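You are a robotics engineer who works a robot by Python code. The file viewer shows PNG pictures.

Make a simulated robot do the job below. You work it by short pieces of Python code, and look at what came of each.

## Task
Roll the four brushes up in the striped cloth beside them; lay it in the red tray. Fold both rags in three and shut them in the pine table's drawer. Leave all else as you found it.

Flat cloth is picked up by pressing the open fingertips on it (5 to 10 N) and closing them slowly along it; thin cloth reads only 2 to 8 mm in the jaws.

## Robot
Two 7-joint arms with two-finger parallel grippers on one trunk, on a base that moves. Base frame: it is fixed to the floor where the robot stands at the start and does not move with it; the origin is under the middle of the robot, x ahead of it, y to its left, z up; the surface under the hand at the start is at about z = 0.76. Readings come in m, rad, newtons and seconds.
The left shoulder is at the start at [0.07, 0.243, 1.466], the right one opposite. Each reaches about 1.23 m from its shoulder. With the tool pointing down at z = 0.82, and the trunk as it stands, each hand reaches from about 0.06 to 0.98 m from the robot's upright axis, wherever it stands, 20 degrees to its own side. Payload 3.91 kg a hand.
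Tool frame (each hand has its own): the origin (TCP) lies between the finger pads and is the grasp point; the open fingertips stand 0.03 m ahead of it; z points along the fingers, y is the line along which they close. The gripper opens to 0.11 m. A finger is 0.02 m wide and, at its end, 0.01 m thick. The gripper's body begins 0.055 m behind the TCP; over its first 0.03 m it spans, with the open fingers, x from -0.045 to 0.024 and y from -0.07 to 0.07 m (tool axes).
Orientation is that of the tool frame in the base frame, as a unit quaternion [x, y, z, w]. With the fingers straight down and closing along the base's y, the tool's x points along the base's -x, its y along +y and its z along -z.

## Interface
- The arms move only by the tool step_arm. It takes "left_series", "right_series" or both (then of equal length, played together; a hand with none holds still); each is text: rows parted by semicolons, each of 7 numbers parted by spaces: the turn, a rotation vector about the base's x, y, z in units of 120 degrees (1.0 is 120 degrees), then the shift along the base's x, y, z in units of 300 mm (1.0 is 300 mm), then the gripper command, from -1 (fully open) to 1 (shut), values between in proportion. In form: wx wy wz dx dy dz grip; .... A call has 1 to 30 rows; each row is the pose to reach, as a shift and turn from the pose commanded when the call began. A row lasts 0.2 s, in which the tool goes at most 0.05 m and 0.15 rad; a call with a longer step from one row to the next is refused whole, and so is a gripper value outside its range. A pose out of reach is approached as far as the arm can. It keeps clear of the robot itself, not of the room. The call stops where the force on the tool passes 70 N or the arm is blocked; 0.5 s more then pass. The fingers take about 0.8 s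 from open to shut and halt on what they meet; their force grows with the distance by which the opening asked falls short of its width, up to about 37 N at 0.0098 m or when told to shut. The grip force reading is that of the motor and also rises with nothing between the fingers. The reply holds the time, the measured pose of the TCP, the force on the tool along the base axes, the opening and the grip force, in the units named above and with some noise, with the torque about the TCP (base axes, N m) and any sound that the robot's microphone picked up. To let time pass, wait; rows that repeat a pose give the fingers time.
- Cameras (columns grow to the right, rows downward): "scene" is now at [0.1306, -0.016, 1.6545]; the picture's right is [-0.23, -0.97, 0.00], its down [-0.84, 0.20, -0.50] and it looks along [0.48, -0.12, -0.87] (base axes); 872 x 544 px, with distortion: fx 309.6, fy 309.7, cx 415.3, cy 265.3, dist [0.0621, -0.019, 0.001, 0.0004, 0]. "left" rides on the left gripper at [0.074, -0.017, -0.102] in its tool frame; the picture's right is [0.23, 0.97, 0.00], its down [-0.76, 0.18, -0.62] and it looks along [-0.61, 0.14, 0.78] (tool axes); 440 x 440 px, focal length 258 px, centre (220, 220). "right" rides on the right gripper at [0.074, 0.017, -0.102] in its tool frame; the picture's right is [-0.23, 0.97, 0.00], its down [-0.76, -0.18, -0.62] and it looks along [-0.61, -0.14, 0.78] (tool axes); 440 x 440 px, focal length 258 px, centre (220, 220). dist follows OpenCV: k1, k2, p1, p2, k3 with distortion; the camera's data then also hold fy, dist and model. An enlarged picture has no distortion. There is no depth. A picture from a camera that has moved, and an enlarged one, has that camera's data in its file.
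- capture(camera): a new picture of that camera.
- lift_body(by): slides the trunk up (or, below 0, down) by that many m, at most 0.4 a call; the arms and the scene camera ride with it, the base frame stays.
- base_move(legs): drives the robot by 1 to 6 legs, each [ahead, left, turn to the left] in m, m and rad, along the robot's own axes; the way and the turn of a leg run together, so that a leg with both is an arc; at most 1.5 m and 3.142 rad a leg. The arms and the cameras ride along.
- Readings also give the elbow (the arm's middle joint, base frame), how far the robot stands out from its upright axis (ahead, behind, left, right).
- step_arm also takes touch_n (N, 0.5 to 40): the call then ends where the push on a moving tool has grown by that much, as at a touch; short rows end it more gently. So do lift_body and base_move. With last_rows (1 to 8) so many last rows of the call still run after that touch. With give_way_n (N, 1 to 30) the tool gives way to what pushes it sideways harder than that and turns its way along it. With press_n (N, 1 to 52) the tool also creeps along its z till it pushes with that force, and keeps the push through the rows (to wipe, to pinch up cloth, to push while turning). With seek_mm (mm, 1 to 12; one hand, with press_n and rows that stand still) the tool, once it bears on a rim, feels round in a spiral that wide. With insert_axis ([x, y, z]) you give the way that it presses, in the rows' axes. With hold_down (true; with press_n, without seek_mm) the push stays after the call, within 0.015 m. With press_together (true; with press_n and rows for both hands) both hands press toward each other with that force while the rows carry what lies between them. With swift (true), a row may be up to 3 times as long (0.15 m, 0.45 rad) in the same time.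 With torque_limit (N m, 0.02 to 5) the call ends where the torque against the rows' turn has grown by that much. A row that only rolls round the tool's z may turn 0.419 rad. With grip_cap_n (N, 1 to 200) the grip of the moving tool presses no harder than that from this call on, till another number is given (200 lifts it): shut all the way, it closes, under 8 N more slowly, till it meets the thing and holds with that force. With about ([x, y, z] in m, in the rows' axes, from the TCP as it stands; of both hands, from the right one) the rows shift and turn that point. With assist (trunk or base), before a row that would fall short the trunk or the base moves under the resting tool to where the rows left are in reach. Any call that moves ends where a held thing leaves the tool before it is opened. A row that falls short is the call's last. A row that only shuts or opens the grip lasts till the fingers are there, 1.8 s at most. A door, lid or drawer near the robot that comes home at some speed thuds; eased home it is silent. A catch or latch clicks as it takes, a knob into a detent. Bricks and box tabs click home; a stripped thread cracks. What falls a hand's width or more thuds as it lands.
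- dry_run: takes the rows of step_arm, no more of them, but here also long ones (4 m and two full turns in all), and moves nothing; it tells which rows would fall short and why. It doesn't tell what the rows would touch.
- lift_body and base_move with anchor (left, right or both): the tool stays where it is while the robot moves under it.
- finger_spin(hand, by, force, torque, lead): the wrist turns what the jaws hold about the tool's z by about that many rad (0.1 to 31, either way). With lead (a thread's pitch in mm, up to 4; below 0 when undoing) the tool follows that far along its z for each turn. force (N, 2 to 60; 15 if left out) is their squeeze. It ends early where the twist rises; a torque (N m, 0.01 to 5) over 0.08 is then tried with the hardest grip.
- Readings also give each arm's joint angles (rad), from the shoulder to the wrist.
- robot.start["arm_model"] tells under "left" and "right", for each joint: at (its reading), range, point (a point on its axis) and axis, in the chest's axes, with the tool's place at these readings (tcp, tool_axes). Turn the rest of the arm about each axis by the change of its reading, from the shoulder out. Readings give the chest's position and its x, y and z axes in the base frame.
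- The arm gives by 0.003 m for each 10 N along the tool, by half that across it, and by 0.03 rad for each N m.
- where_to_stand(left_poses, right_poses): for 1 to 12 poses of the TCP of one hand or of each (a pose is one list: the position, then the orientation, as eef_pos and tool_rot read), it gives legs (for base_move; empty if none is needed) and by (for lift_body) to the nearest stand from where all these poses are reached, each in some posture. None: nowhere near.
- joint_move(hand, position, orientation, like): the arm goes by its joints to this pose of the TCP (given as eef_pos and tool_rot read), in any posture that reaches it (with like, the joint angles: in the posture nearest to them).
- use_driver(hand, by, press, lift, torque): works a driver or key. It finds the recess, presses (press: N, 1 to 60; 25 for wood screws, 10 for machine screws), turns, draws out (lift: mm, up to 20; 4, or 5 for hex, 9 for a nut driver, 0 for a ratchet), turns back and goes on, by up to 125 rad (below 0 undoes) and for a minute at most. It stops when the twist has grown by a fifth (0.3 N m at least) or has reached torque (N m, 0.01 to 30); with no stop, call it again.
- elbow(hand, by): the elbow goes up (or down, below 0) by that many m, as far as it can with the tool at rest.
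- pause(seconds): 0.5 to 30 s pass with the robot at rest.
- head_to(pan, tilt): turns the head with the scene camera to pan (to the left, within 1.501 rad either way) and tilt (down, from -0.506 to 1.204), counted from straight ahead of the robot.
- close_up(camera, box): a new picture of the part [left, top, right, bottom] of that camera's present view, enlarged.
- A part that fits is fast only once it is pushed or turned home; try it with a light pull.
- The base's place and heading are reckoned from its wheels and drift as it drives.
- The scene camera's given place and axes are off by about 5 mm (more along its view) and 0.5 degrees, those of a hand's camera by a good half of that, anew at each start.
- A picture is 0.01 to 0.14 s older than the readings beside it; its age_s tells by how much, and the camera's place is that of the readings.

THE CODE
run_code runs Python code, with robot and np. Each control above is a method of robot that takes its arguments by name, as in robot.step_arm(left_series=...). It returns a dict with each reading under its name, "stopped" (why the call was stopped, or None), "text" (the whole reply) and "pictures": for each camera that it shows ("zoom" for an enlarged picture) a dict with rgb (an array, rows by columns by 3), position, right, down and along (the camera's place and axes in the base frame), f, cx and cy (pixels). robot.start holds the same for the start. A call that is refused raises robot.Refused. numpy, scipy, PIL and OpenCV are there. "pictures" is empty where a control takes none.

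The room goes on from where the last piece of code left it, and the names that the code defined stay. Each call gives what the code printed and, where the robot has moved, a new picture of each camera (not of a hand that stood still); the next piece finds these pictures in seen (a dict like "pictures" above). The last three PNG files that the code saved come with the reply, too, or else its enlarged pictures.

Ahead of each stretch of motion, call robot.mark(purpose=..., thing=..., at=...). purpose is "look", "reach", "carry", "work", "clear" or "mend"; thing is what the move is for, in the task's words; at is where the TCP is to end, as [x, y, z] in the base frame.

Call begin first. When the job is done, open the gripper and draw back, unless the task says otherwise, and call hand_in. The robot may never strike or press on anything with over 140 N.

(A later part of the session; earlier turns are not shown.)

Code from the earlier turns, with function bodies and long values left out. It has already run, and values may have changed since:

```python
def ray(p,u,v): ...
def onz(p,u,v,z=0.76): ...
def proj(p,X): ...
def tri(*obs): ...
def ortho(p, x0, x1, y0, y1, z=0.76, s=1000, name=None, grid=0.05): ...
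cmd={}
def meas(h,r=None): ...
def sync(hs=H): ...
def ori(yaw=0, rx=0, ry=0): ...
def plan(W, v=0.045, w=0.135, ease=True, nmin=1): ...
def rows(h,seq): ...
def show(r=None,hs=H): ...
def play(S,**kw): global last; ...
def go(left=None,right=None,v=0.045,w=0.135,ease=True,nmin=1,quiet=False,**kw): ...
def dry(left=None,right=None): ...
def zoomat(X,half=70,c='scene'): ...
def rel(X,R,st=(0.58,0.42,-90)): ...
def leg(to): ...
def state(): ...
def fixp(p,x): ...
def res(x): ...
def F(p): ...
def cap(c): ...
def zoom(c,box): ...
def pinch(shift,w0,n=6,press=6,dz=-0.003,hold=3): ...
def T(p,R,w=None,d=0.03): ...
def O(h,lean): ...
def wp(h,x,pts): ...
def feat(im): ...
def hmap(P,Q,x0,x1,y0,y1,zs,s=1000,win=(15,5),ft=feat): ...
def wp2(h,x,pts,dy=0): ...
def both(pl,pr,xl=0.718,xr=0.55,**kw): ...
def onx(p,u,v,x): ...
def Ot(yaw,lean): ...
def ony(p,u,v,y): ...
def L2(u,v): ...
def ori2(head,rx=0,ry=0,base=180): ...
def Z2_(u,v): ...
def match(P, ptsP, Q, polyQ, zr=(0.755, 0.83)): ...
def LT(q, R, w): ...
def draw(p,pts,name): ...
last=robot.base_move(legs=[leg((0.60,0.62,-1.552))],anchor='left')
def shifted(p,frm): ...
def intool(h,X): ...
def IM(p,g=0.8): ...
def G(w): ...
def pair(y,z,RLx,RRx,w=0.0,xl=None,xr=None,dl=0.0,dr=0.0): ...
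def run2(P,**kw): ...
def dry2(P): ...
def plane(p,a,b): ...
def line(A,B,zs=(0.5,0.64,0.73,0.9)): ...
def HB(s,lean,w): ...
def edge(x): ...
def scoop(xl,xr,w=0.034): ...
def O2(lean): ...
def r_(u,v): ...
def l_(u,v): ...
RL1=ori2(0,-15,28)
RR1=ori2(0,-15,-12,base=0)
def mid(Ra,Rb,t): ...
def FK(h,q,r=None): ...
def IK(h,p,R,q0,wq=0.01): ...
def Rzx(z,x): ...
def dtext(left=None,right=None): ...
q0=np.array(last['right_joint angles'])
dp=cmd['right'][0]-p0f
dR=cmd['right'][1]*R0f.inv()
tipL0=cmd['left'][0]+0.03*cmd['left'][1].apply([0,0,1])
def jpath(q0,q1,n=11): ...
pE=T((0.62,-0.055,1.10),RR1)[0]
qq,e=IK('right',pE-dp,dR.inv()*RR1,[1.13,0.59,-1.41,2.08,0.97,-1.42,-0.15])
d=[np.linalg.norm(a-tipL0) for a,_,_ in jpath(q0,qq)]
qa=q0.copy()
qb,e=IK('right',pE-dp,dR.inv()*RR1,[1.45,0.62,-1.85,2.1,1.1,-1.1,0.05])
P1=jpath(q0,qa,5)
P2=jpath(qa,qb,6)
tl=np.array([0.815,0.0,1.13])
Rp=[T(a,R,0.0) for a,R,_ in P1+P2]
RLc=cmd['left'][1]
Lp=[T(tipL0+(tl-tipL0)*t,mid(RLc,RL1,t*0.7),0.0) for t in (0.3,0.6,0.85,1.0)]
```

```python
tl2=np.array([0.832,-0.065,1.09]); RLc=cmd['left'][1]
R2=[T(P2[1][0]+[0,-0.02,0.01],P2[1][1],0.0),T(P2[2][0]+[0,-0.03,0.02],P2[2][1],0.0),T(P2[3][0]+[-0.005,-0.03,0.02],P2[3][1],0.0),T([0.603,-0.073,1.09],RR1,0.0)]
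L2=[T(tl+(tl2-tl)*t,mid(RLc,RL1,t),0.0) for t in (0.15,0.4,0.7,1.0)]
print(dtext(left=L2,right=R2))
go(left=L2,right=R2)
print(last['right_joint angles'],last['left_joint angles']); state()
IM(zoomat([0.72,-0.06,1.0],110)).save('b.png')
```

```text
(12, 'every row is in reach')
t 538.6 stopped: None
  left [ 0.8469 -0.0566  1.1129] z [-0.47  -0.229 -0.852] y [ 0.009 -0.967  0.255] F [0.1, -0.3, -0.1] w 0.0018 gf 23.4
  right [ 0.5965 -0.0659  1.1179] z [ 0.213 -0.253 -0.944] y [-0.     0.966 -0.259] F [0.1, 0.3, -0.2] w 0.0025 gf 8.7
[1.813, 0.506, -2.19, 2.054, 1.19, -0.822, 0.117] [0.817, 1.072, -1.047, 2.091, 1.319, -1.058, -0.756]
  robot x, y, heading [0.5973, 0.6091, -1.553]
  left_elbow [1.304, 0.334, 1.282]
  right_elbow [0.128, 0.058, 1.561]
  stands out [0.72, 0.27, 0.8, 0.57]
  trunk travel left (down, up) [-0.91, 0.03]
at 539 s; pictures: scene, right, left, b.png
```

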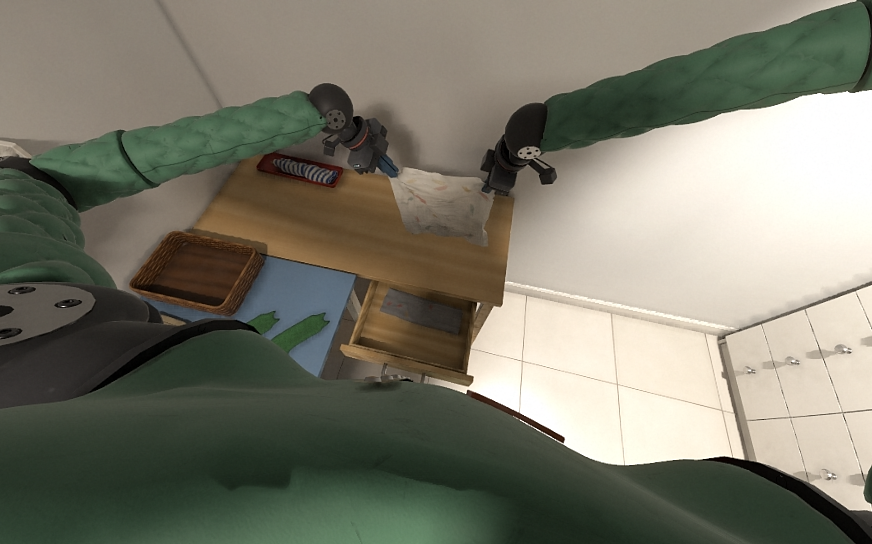

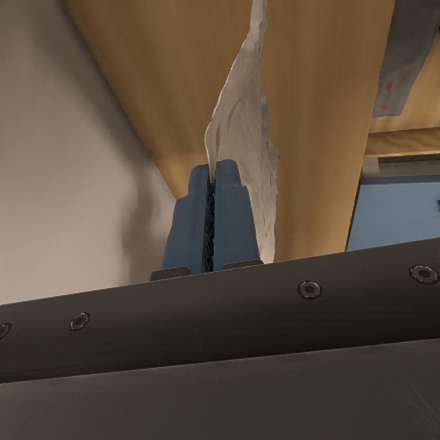

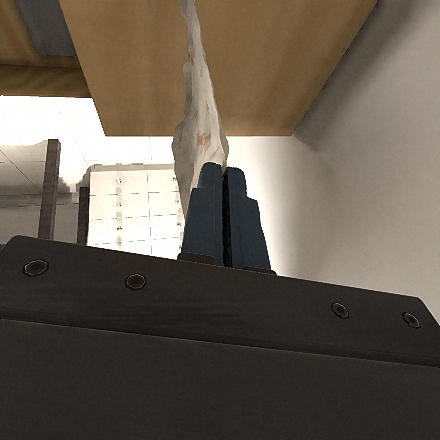

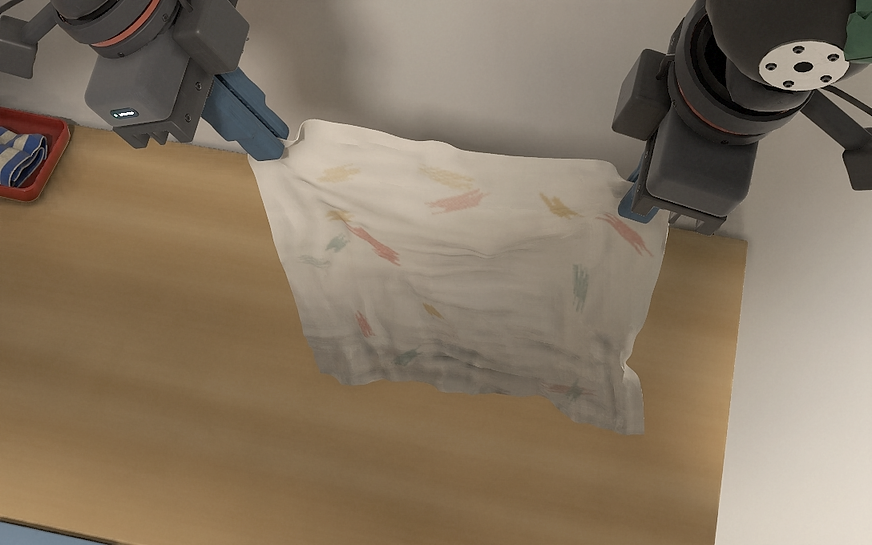

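```python
zp=zoomat([0.72,-0.06,1.0],110)
IM(zp).resize((1744,1090)).save('b.png')
for nm,uv in (('TL',(250,157)),('top1',(305,120)),('topmid',(460,150)),('top2',(612,162)),('TR',(668,220)),('BL',(320,372)),('BL2',(345,385)),('Bmid',(470,392)),('BR',(643,434)),('BR2',(600,432)),('Lmid',(290,290)),('Rmid',(640,325))):
    print(nm,ony(zp,*uv,-0.07).round(3),ony(zp,*uv,-0.05).round(3))
pl=cap('left'); pr=cap('right')
IM(pl).resize((880,880)).save('a.png'); IM(pr).resize((880,880)).save('c.png')
```

```text
TL [ 0.854 -0.07   1.064] [ 0.846 -0.05   1.085]
top1 [ 0.815 -0.07   1.105] [ 0.808 -0.05   1.125]
topmid [ 0.715 -0.07   1.105] [ 0.712 -0.05   1.125]
top2 [ 0.623 -0.07   1.119] [ 0.623 -0.05   1.138]
TR [ 0.582 -0.07   1.081] [ 0.583 -0.05   1.102]
BL [ 0.812 -0.07   0.838] [ 0.806 -0.05   0.867]
BL2 [ 0.791 -0.07   0.828] [ 0.785 -0.05   0.857]
Bmid [ 0.689 -0.07   0.856] [ 0.686 -0.05   0.885]
BR [ 0.551 -0.07   0.852] [ 0.553 -0.05   0.88 ]
BR2 [ 0.583 -0.07   0.842] [ 0.584 -0.05   0.87 ]
Lmid [ 0.833 -0.07   0.935] [ 0.825 -0.05   0.96 ]
Rmid [ 0.578 -0.07   0.978] [ 0.58  -0.05   1.002]
at 540 s; pictures: b.png, a.png, c.png
```

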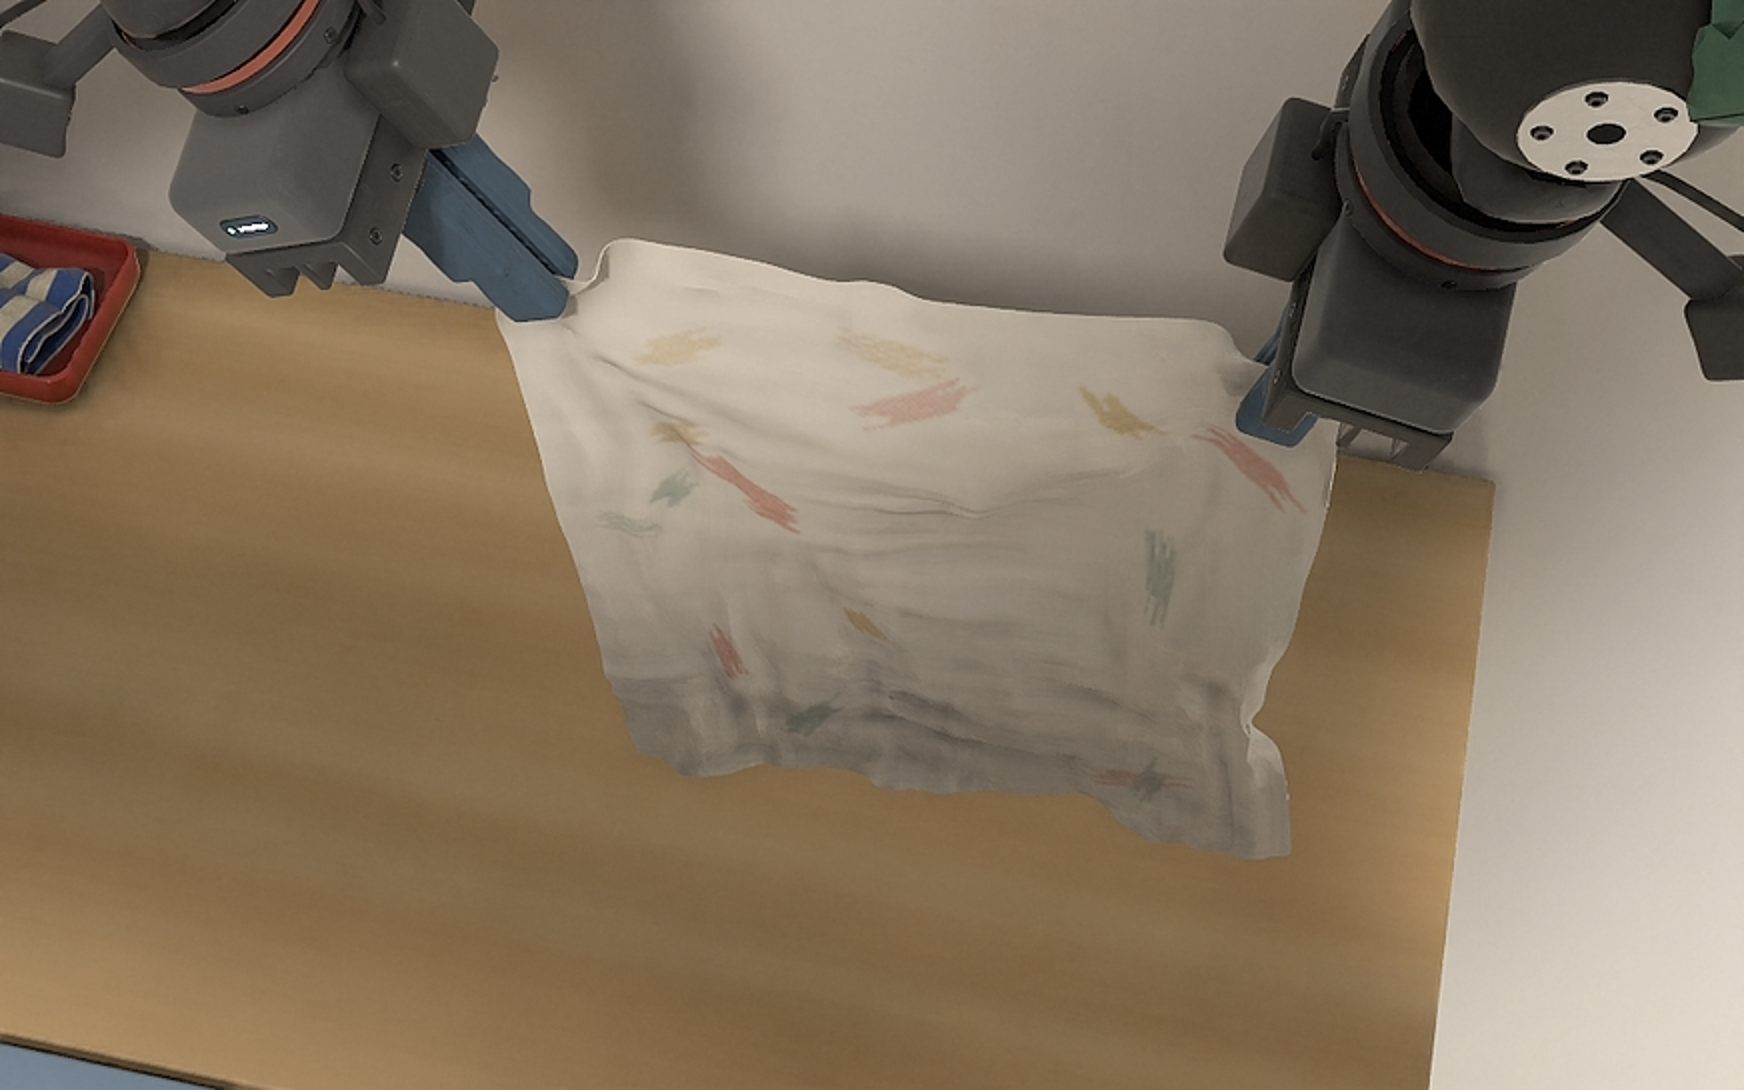

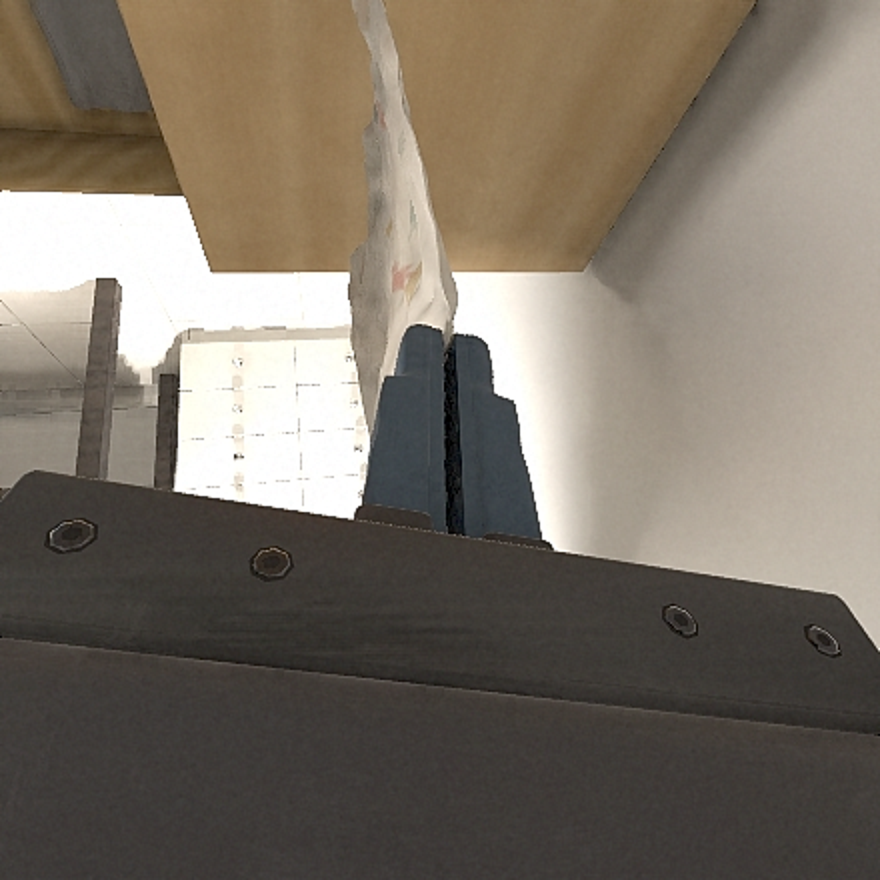

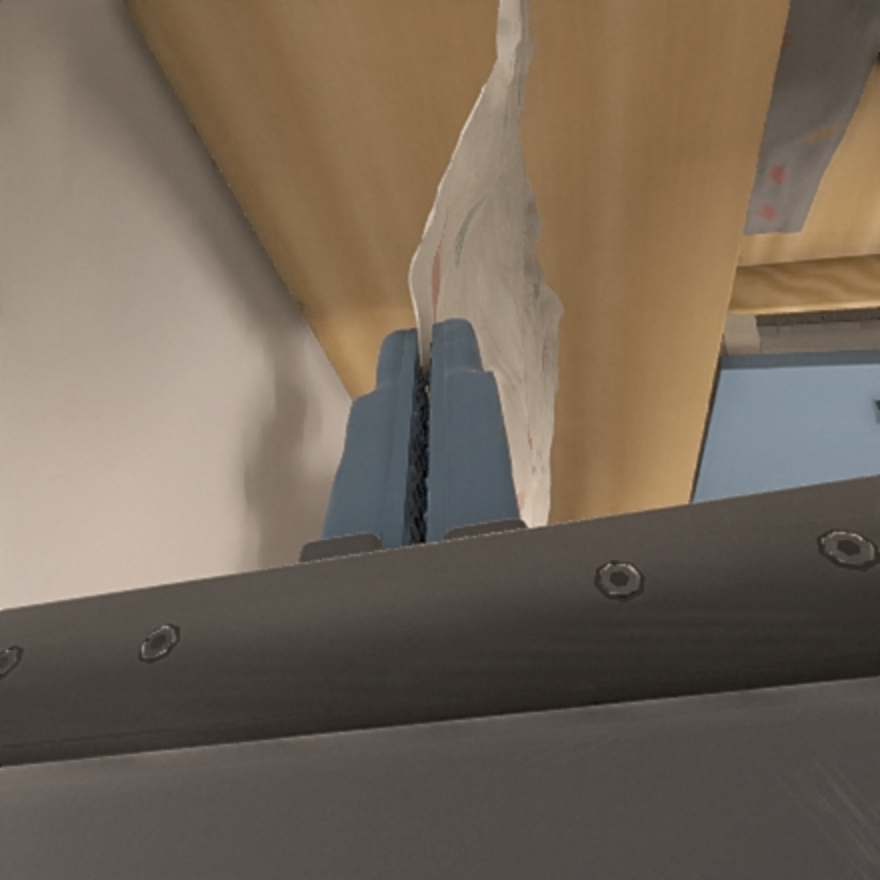

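```python
XL,XR=0.838,0.603
def pr2(y,z,lean,dyR=0.0,dzR=0.0,ryL=28,ryR=-12,w=0.0):
    return (T([XL,y+0.035*(XL-0.71),z],ori2(2,lean,ryL),w),T([XR,y+0.035*(XR-0.71)+dyR,z+dzR],ori2(2,lean,ryR,base=0),w))
P=[pr2(-0.13,1.045,-15,0,-0.02)]
Pall=P+[pr2(-0.10,1.0,-20,-0.005,-0.02),pr2(-0.025,0.955,-25,-0.012,-0.016),pr2(0.045,0.905,-25,-0.015,-0.012),pr2(0.095,0.865,-15,-0.015,-0.012),pr2(0.10,0.845,0,0,-0.02),pr2(0.07,0.826,20,0.01,-0.01),pr2(0.03,0.779,32,0.02,0)]
dry2(Pall)
robot.mark(purpose='carry',thing='white rag (lay it flat on the table)',at=[float(x) for x in P[0][0][0]])
run2(P)
zp=zoomat([0.72,-0.11,0.93],100); IM(zp).resize((1744,1090)).save('b.png')
print(last['right_joint angles'],last['left_joint angles']); state()
```

```text
17 rows: every row is in reach
t 541.7 stopped: None
  left [ 0.8521 -0.1189  1.0664] z [-0.465 -0.247 -0.85 ] y [ 0.036 -0.965  0.261] F [0.2, -0.3, -0.3] w 0.0018 gf 23.2
  right [ 0.5962 -0.1291  1.0513] z [ 0.22  -0.246 -0.944] y [-0.03   0.966 -0.258] F [0.4, 0.2, -0.4] w 0.0025 gf 8.5
[1.686, 0.485, -2.162, 1.868, 1.204, -0.775, -0.054] [0.817, 0.988, -1.063, 1.925, 1.307, -1.028, -0.829]
  robot x, y, heading [0.5973, 0.609, -1.553]
  left_elbow [1.279, 0.306, 1.253]
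  right_elbow [0.14, 0.044, 1.498]
  stands out [0.78, 0.27, 0.77, 0.56]
  trunk travel left (down, up) [-0.91, 0.03]
at 542 s; pictures: scene, right, left, b.png
```

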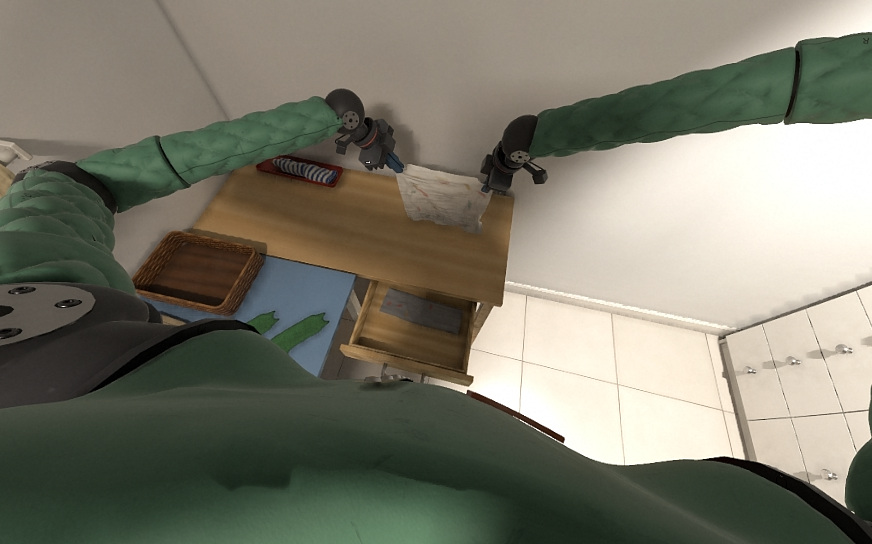

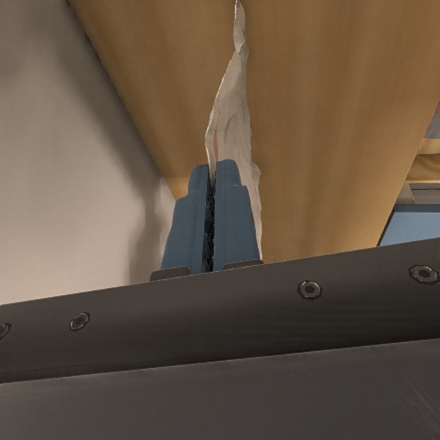

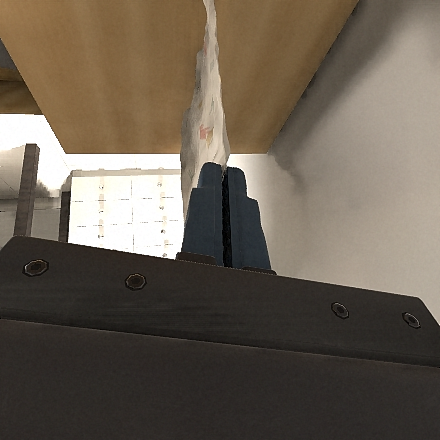

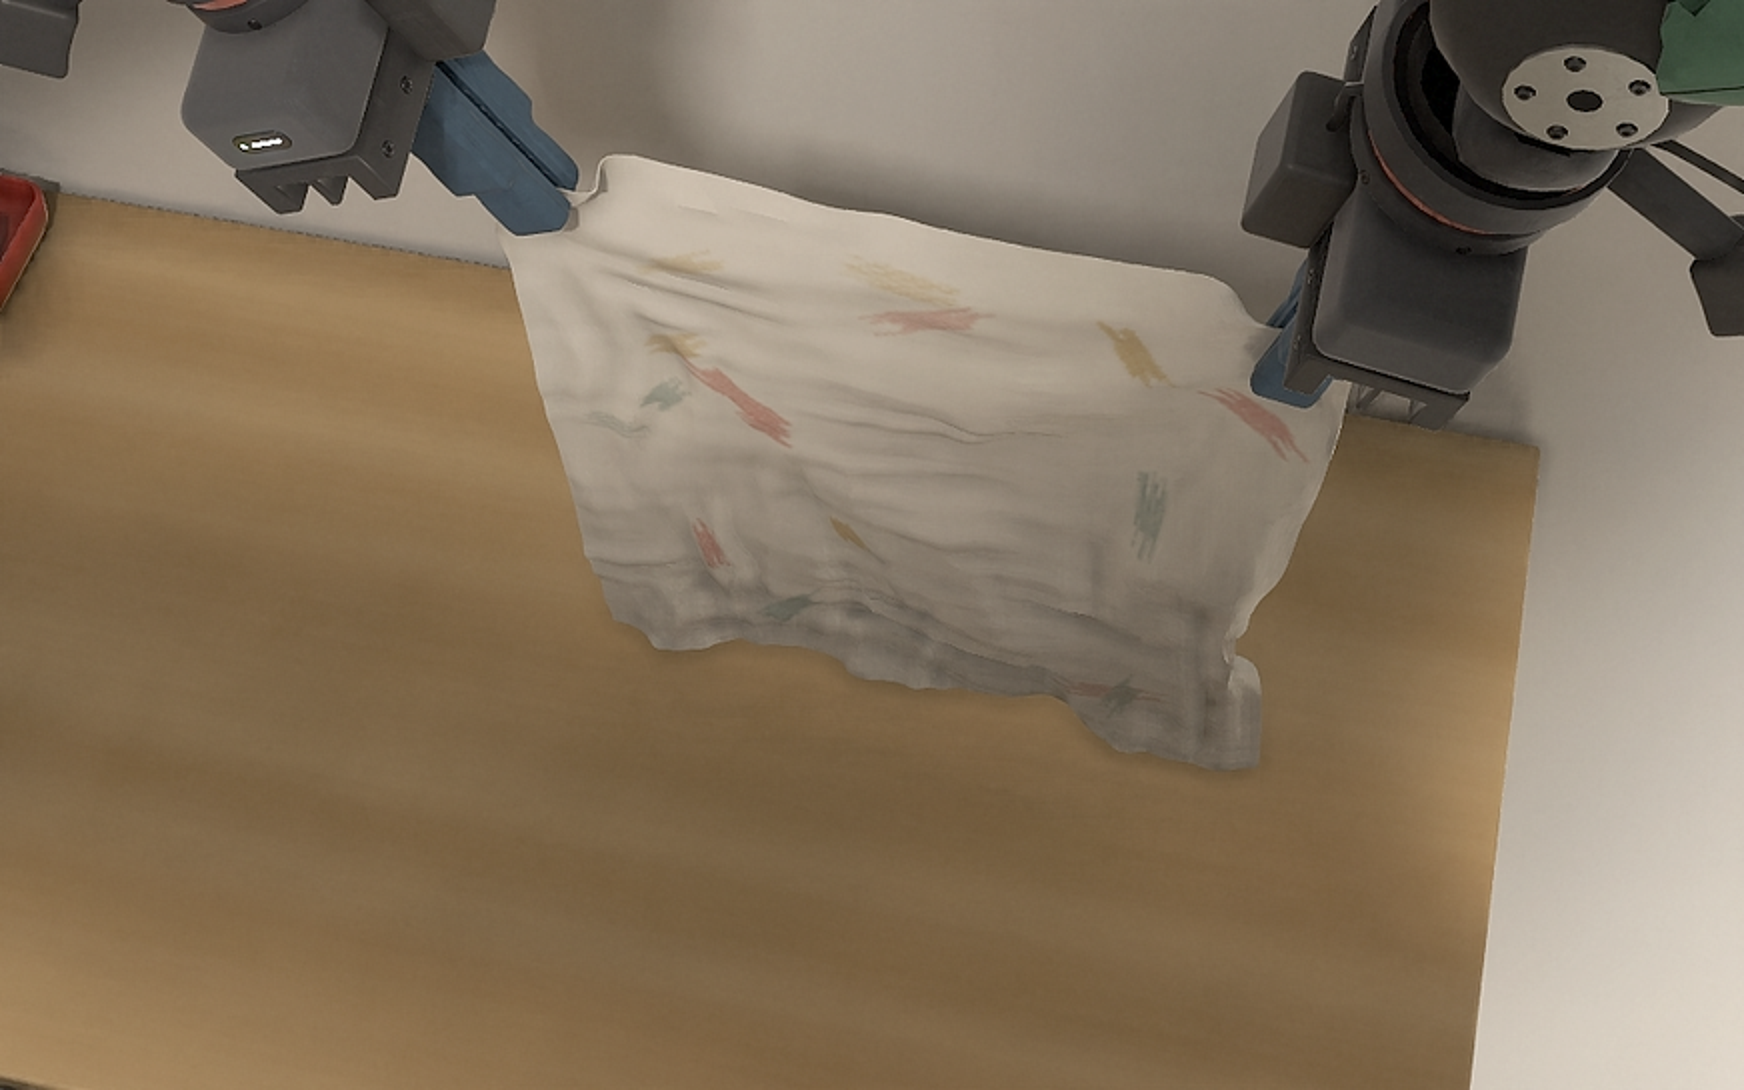

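```python
pl=cap('left'); pr=cap('right')
for nm,uv in (('BL',(615,620)),('BL2',(670,650)),('Bmid',(900,682)),('BR2',(1120,750)),('BR',(1260,768))):
    print(nm,[ony(zp,uv[0]/2,uv[1]/2,y).round(3) for y in (-0.135,-0.12,-0.105)])
print('L edge from left cam',[onx(pl,211,v,0.84).round(3) for v in (0,)], [onx(pl,u,v,0.70).round(3) for u,v in ((200,50),(185,110),(215,60))])
print('R edge from right cam',[onx(pr,u,v,0.575).round(3) for u,v in ((238,2),(235,40),(207,130))])
IM(pl).resize((880,880)).save('a.png'); IM(pr).resize((880,880)).save('c.png')
```

```text
BL [array([ 0.825, -0.135,  0.823]), array([ 0.82 , -0.12 ,  0.843]), array([ 0.815, -0.105,  0.863])]
BL2 [array([ 0.803, -0.135,  0.812]), array([ 0.798, -0.12 ,  0.832]), array([ 0.794, -0.105,  0.852])]
Bmid [array([ 0.712, -0.135,  0.823]), array([ 0.71 , -0.12 ,  0.843]), array([ 0.708, -0.105,  0.863])]
BR2 [array([ 0.625, -0.135,  0.81 ]), array([ 0.625, -0.12 ,  0.831]), array([ 0.625, -0.105,  0.851])]
BR [array([ 0.573, -0.135,  0.818]), array([ 0.574, -0.12 ,  0.838]), array([ 0.575, -0.105,  0.858])]
L edge from left cam [array([ 0.84 , -0.144,  0.87 ])] [array([ 0.7  , -0.176,  0.729]), array([ 0.7  , -0.141,  0.851]), array([ 0.7  , -0.198,  0.747])]
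R edge from right cam [array([ 0.575, -0.163,  0.779]), array([ 0.575, -0.146,  0.891]), array([ 0.575, -0.139,  1.015])]
at 544 s; pictures: a.png, c.png
```

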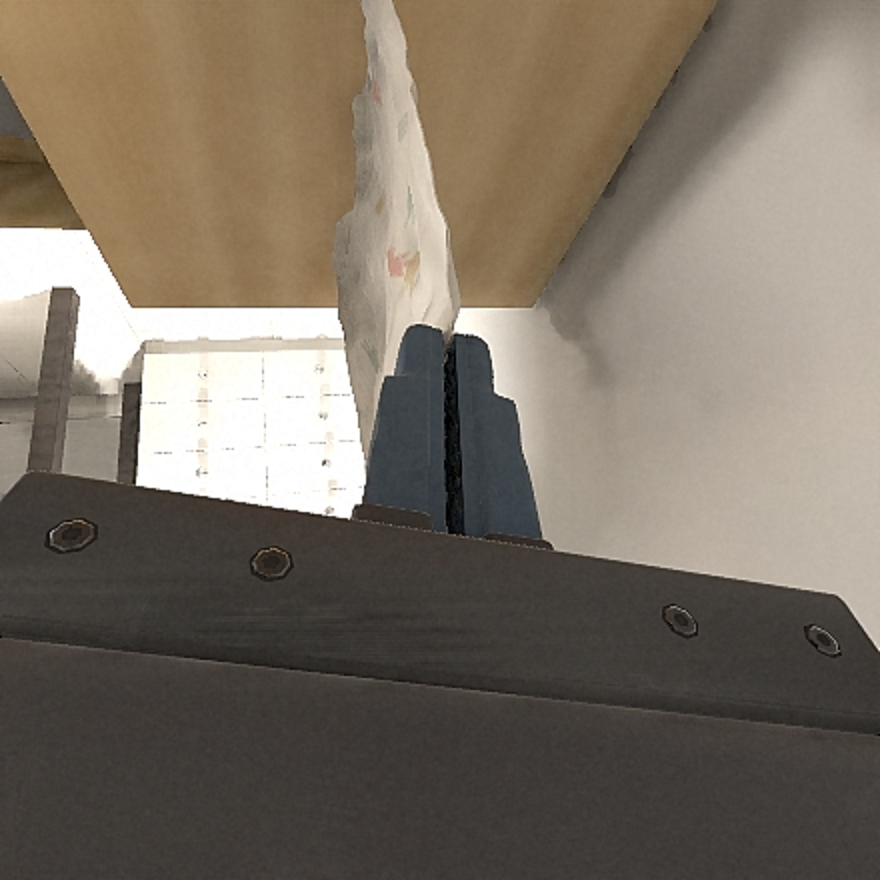

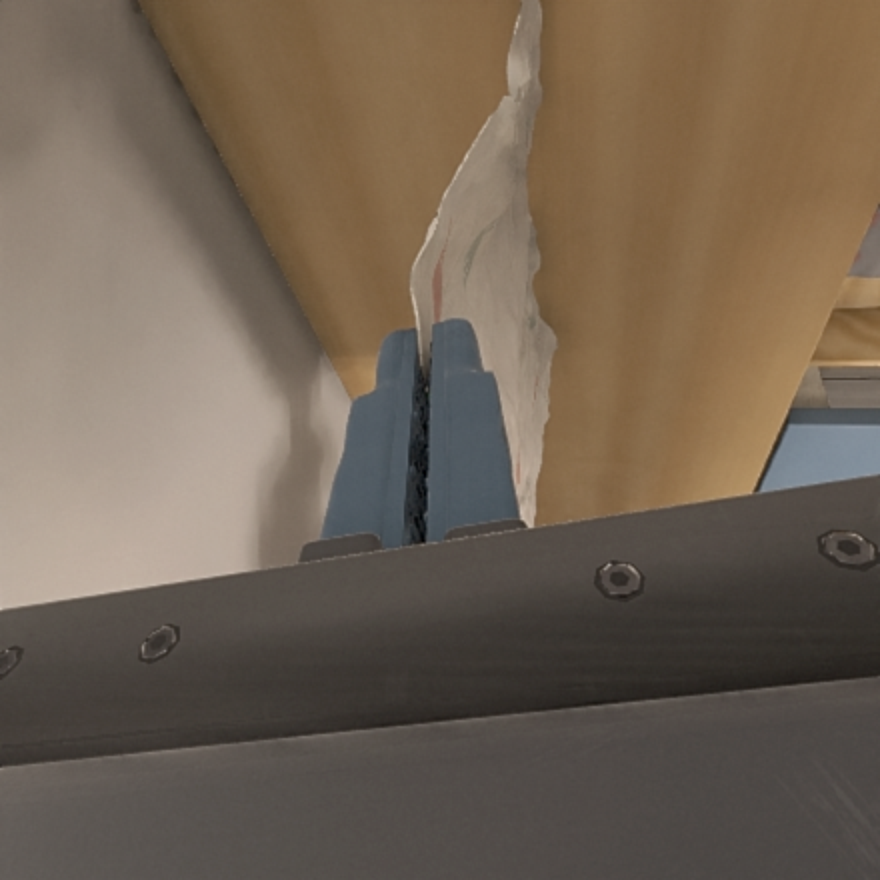

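```python
P=[pr2(-0.10,1.015,-18,0,-0.02),pr2(-0.025,0.965,-22,-0.003,-0.018),pr2(0.04,0.912,-22,-0.004,-0.016),pr2(0.088,0.864,-15,-0.004,-0.016)]
robot.mark(purpose='carry',thing='white rag (lay it flat on the table)',at=[float(x) for x in P[-1][0][0]])
run2(P,v=0.03)
zp=zoomat([0.72,0.0,0.78],75); IM(zp).resize((1744,1090)).save('b.png')
ortho(zp,0.52,0.92,-0.18,0.14,0.762,2500,'a.png')
state()
```

```text
t 547.4 stopped: None
  left [0.8525 0.1011 0.8877] z [-0.462 -0.246 -0.852] y [ 0.037 -0.965  0.258] F [0.0, -0.1, 0.0] w 0.0018 gf 23.4
  right [0.5964 0.0868 0.8764] z [ 0.219 -0.248 -0.944] y [-0.033  0.965 -0.261] F [0.2, -0.1, 0.0] w 0.0025 gf 8.6
  robot x, y, heading [0.5973, 0.6091, -1.553]
  left_elbow [1.316, 0.433, 1.23]
  right_elbow [0.137, 0.064, 1.328]
  stands out [0.64, 0.27, 0.81, 0.56]
  trunk travel left (down, up) [-0.91, 0.03]
at 547 s; pictures: scene, right, left, b.png, a.png
```

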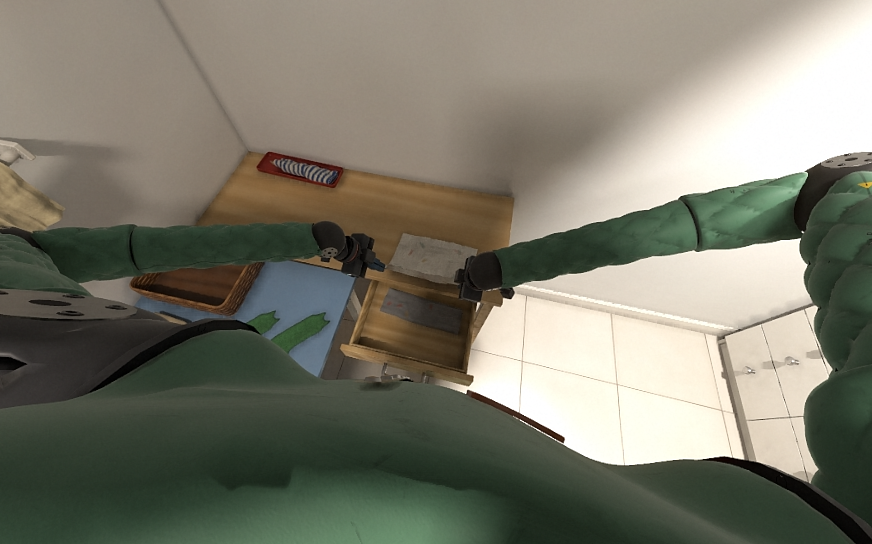

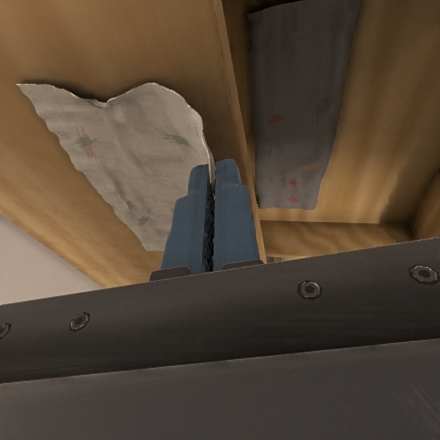

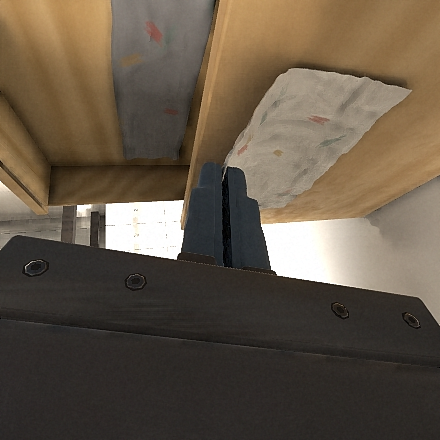

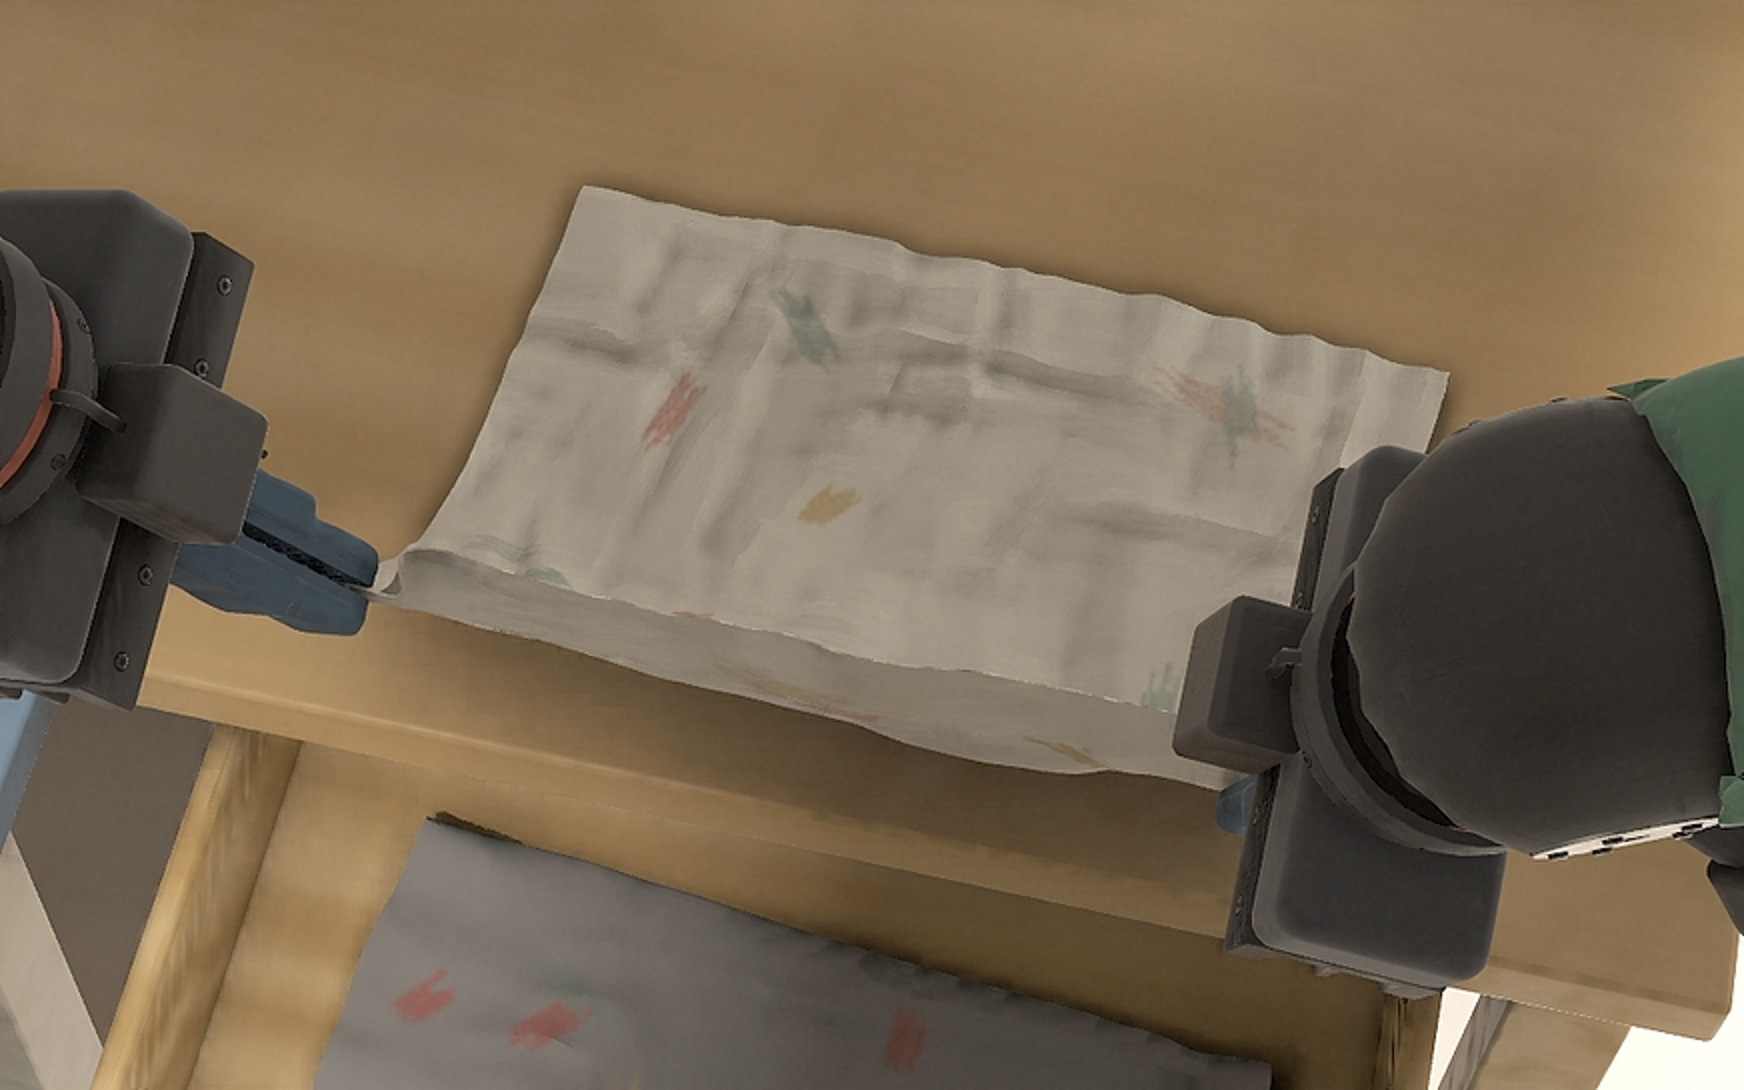

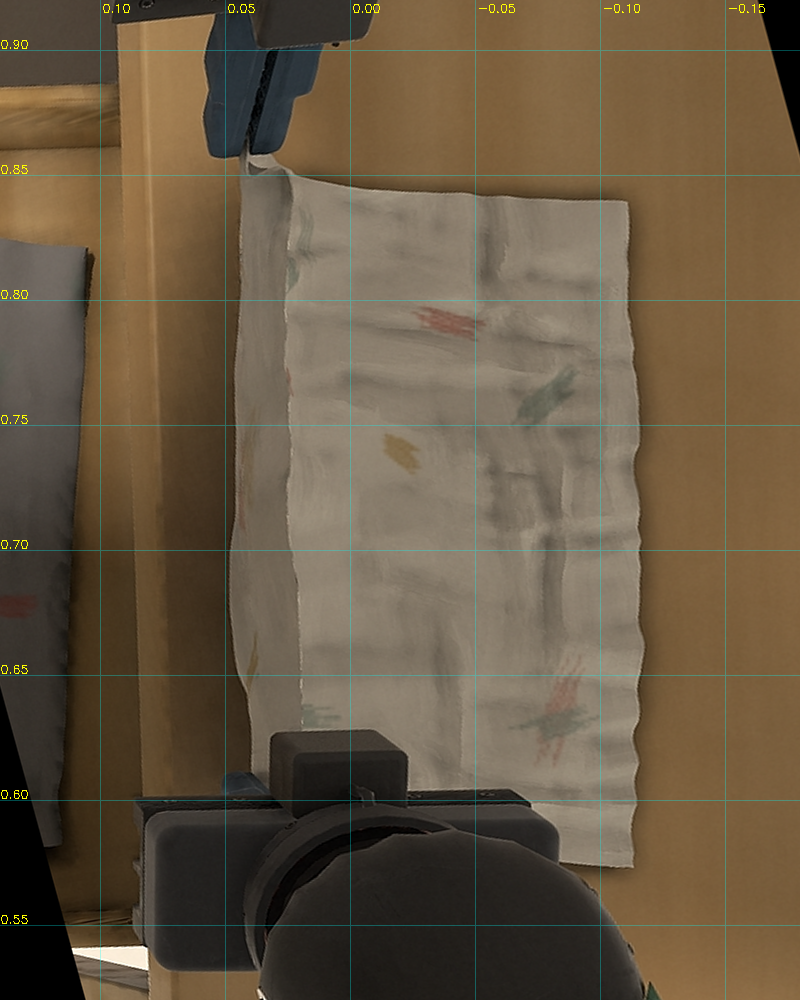

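```python
pl=cap('left'); pr=cap('right')
zl=zoom('left',[200,30,430,260]); zr=zoom('right',[5,20,245,260])
IM(zl).resize((880,880)).save('a.png'); IM(zr).resize((880,880)).save('c.png')
print(zl['rgb'].shape,zr['rgb'].shape)
print('L far corner',tri((pl,411,91),(zp,585/2,186/2)))
print('R far corner',tri((pr,17,84),(zp,1448/2,372/2)))
```

```text
(440, 440, 3) (440, 440, 3)
L far corner (array([ 0.8375, -0.1072,  0.7662]), [0.0003341256064108574, 0.0003341256064107852])
R far corner (array([ 0.5706, -0.1138,  0.7651]), [0.0037851468461988524, 0.0037851468461988095])
at 548 s; pictures: a.png, c.png
```

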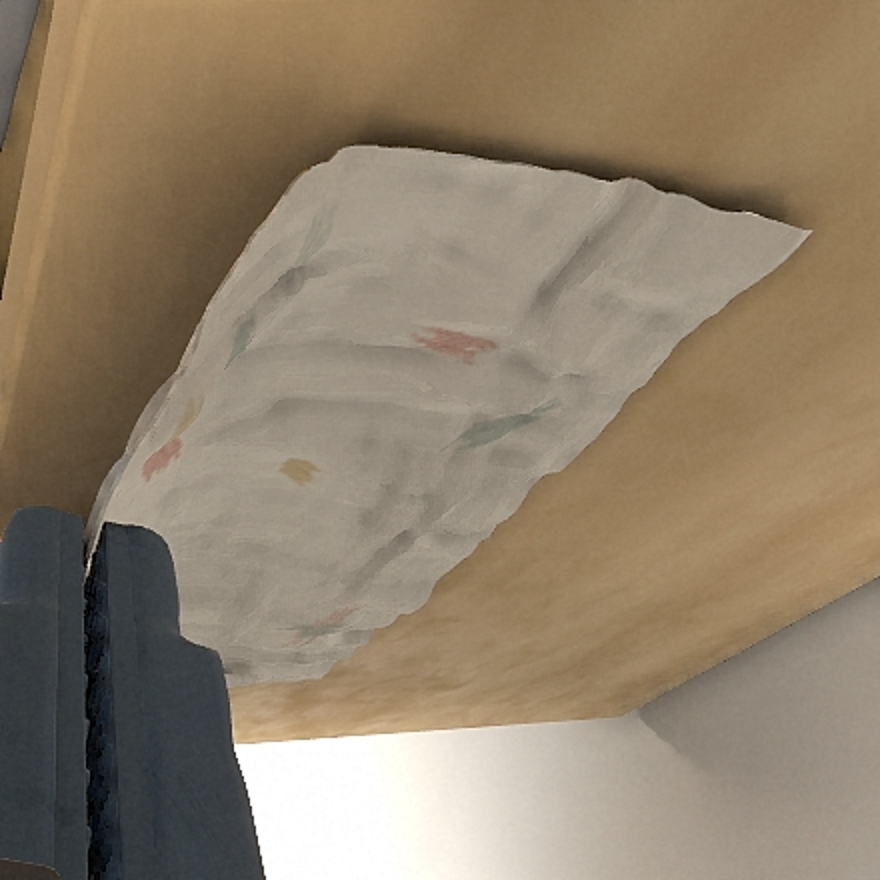

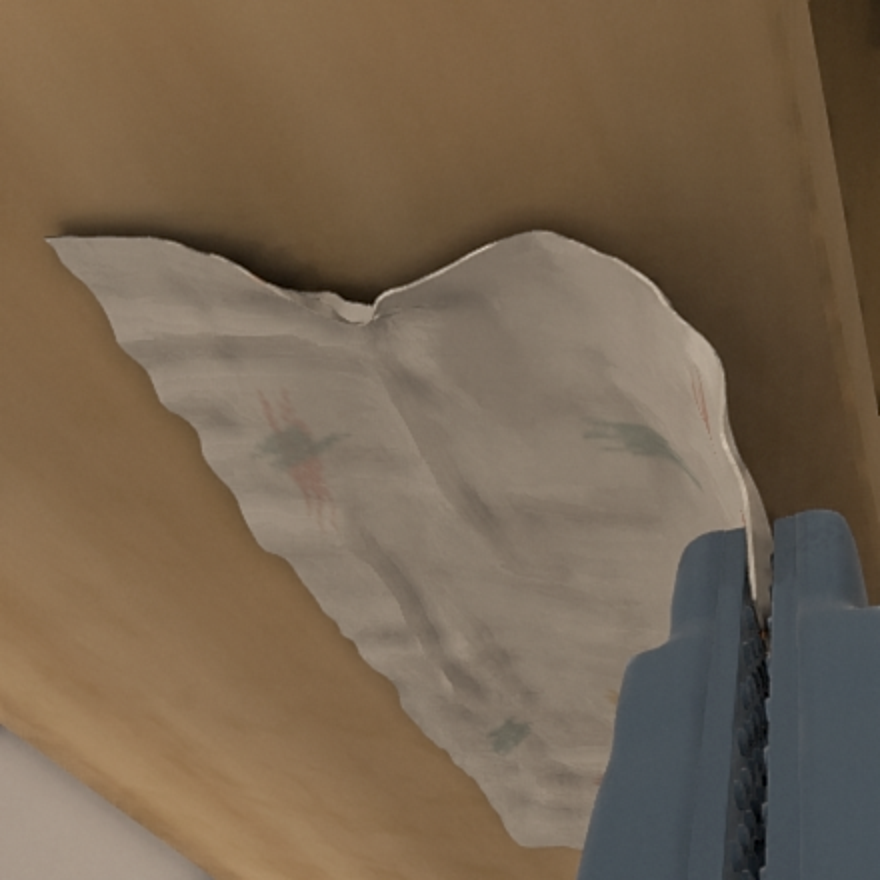

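```python
eL=[(811,231),(750,213),(690,198),(630,179),(560,170),(480,158),(400,147),(345,146),(300,175),(250,245),(205,315),(175,378),(135,440),(105,505),(88,560)]
eR=[(47,238),(100,237),(160,238),(215,255),(280,290),(350,320),(385,295),(440,272),(490,245),(540,231),(600,255),(660,295),(715,350),(725,420),(745,490),(752,590)]
for nm,z_,e,xs in (('L',zl,eL,(0.838,0.845)),('R',zr,eR,(0.572,0.58))):
    for x in xs:
        Q=np.array([onx(z_,u/2,v/2,x) for u,v in e]); print(nm,x,'len',np.linalg.norm(np.diff(Q,axis=0),axis=1).sum().round(3)); 
    print(Q[:,1:].round(3).tolist())
# near (held) edge, middle: scene ray against hand-camera views is not available; show planes
for uv in ((410,550),(640,605),(900,662),(1170,712)):
    print(uv,[ony(zp,uv[0]/2,uv[1]/2,y).round(3) for y in (0.075,0.085,0.095)])
```

```text
L 0.838 len 0.253
L 0.845 len 0.239
[[-0.094, 0.775], [-0.077, 0.772], [-0.061, 0.769], [-0.046, 0.766], [-0.028, 0.766], [-0.007, 0.765], [0.012, 0.765], [0.025, 0.767], [0.037, 0.777], [0.053, 0.796], [0.065, 0.814], [0.073, 0.828], [0.083, 0.841], [0.09, 0.853], [0.094, 0.862]]
R 0.572 len 0.298
R 0.58 len 0.332
[[-0.157, 0.735], [-0.134, 0.738], [-0.109, 0.744], [-0.081, 0.758], [-0.047, 0.78], [-0.02, 0.796], [-0.016, 0.786], [-0.007, 0.779], [0.001, 0.769], [0.011, 0.764], [0.03, 0.778], [0.048, 0.796], [0.064, 0.816], [0.071, 0.836], [0.079, 0.853], [0.084, 0.872]]
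(410, 550) [array([0.828, 0.075, 0.856]), array([0.823, 0.085, 0.875]), array([0.818, 0.095, 0.894])]
(640, 605) [array([0.766, 0.075, 0.856]), array([0.763, 0.085, 0.875]), array([0.76 , 0.095, 0.894])]
(900, 662) [array([0.698, 0.075, 0.859]), array([0.696, 0.085, 0.878]), array([0.695, 0.095, 0.897])]
(1170, 712) [array([0.629, 0.075, 0.866]), array([0.629, 0.085, 0.885]), array([0.629, 0.095, 0.904])]
at 548 s; pictures: none, as the robot has not moved
```

```python
P=[pr2(0.116,0.862,-15,-0.005,-0.016)]
robot.mark(purpose='work',thing='white rag (first fold)',at=[float(x) for x in P[-1][0][0]])
run2(P,v=0.012)
zp=zoomat([0.72,0.0,0.78],75); IM(zp).resize((1744,1090)).save('b.png')
ortho(zp,0.52,0.92,-0.18,0.14,0.765,2500,'a.png')
```

```text
t 548.7 stopped: None
  left [0.8523 0.1289 0.886 ] z [-0.461 -0.248 -0.852] y [ 0.038 -0.965  0.26 ] F [-0.2, -0.5, -0.1] w 0.0018 gf 23.1
  right [0.5955 0.1144 0.8741] z [ 0.219 -0.248 -0.944] y [-0.033  0.965 -0.261] F [0.1, 0.0, -0.2] w 0.0025 gf 8.5
at 549 s; pictures: scene, right, left, b.png, a.png
```

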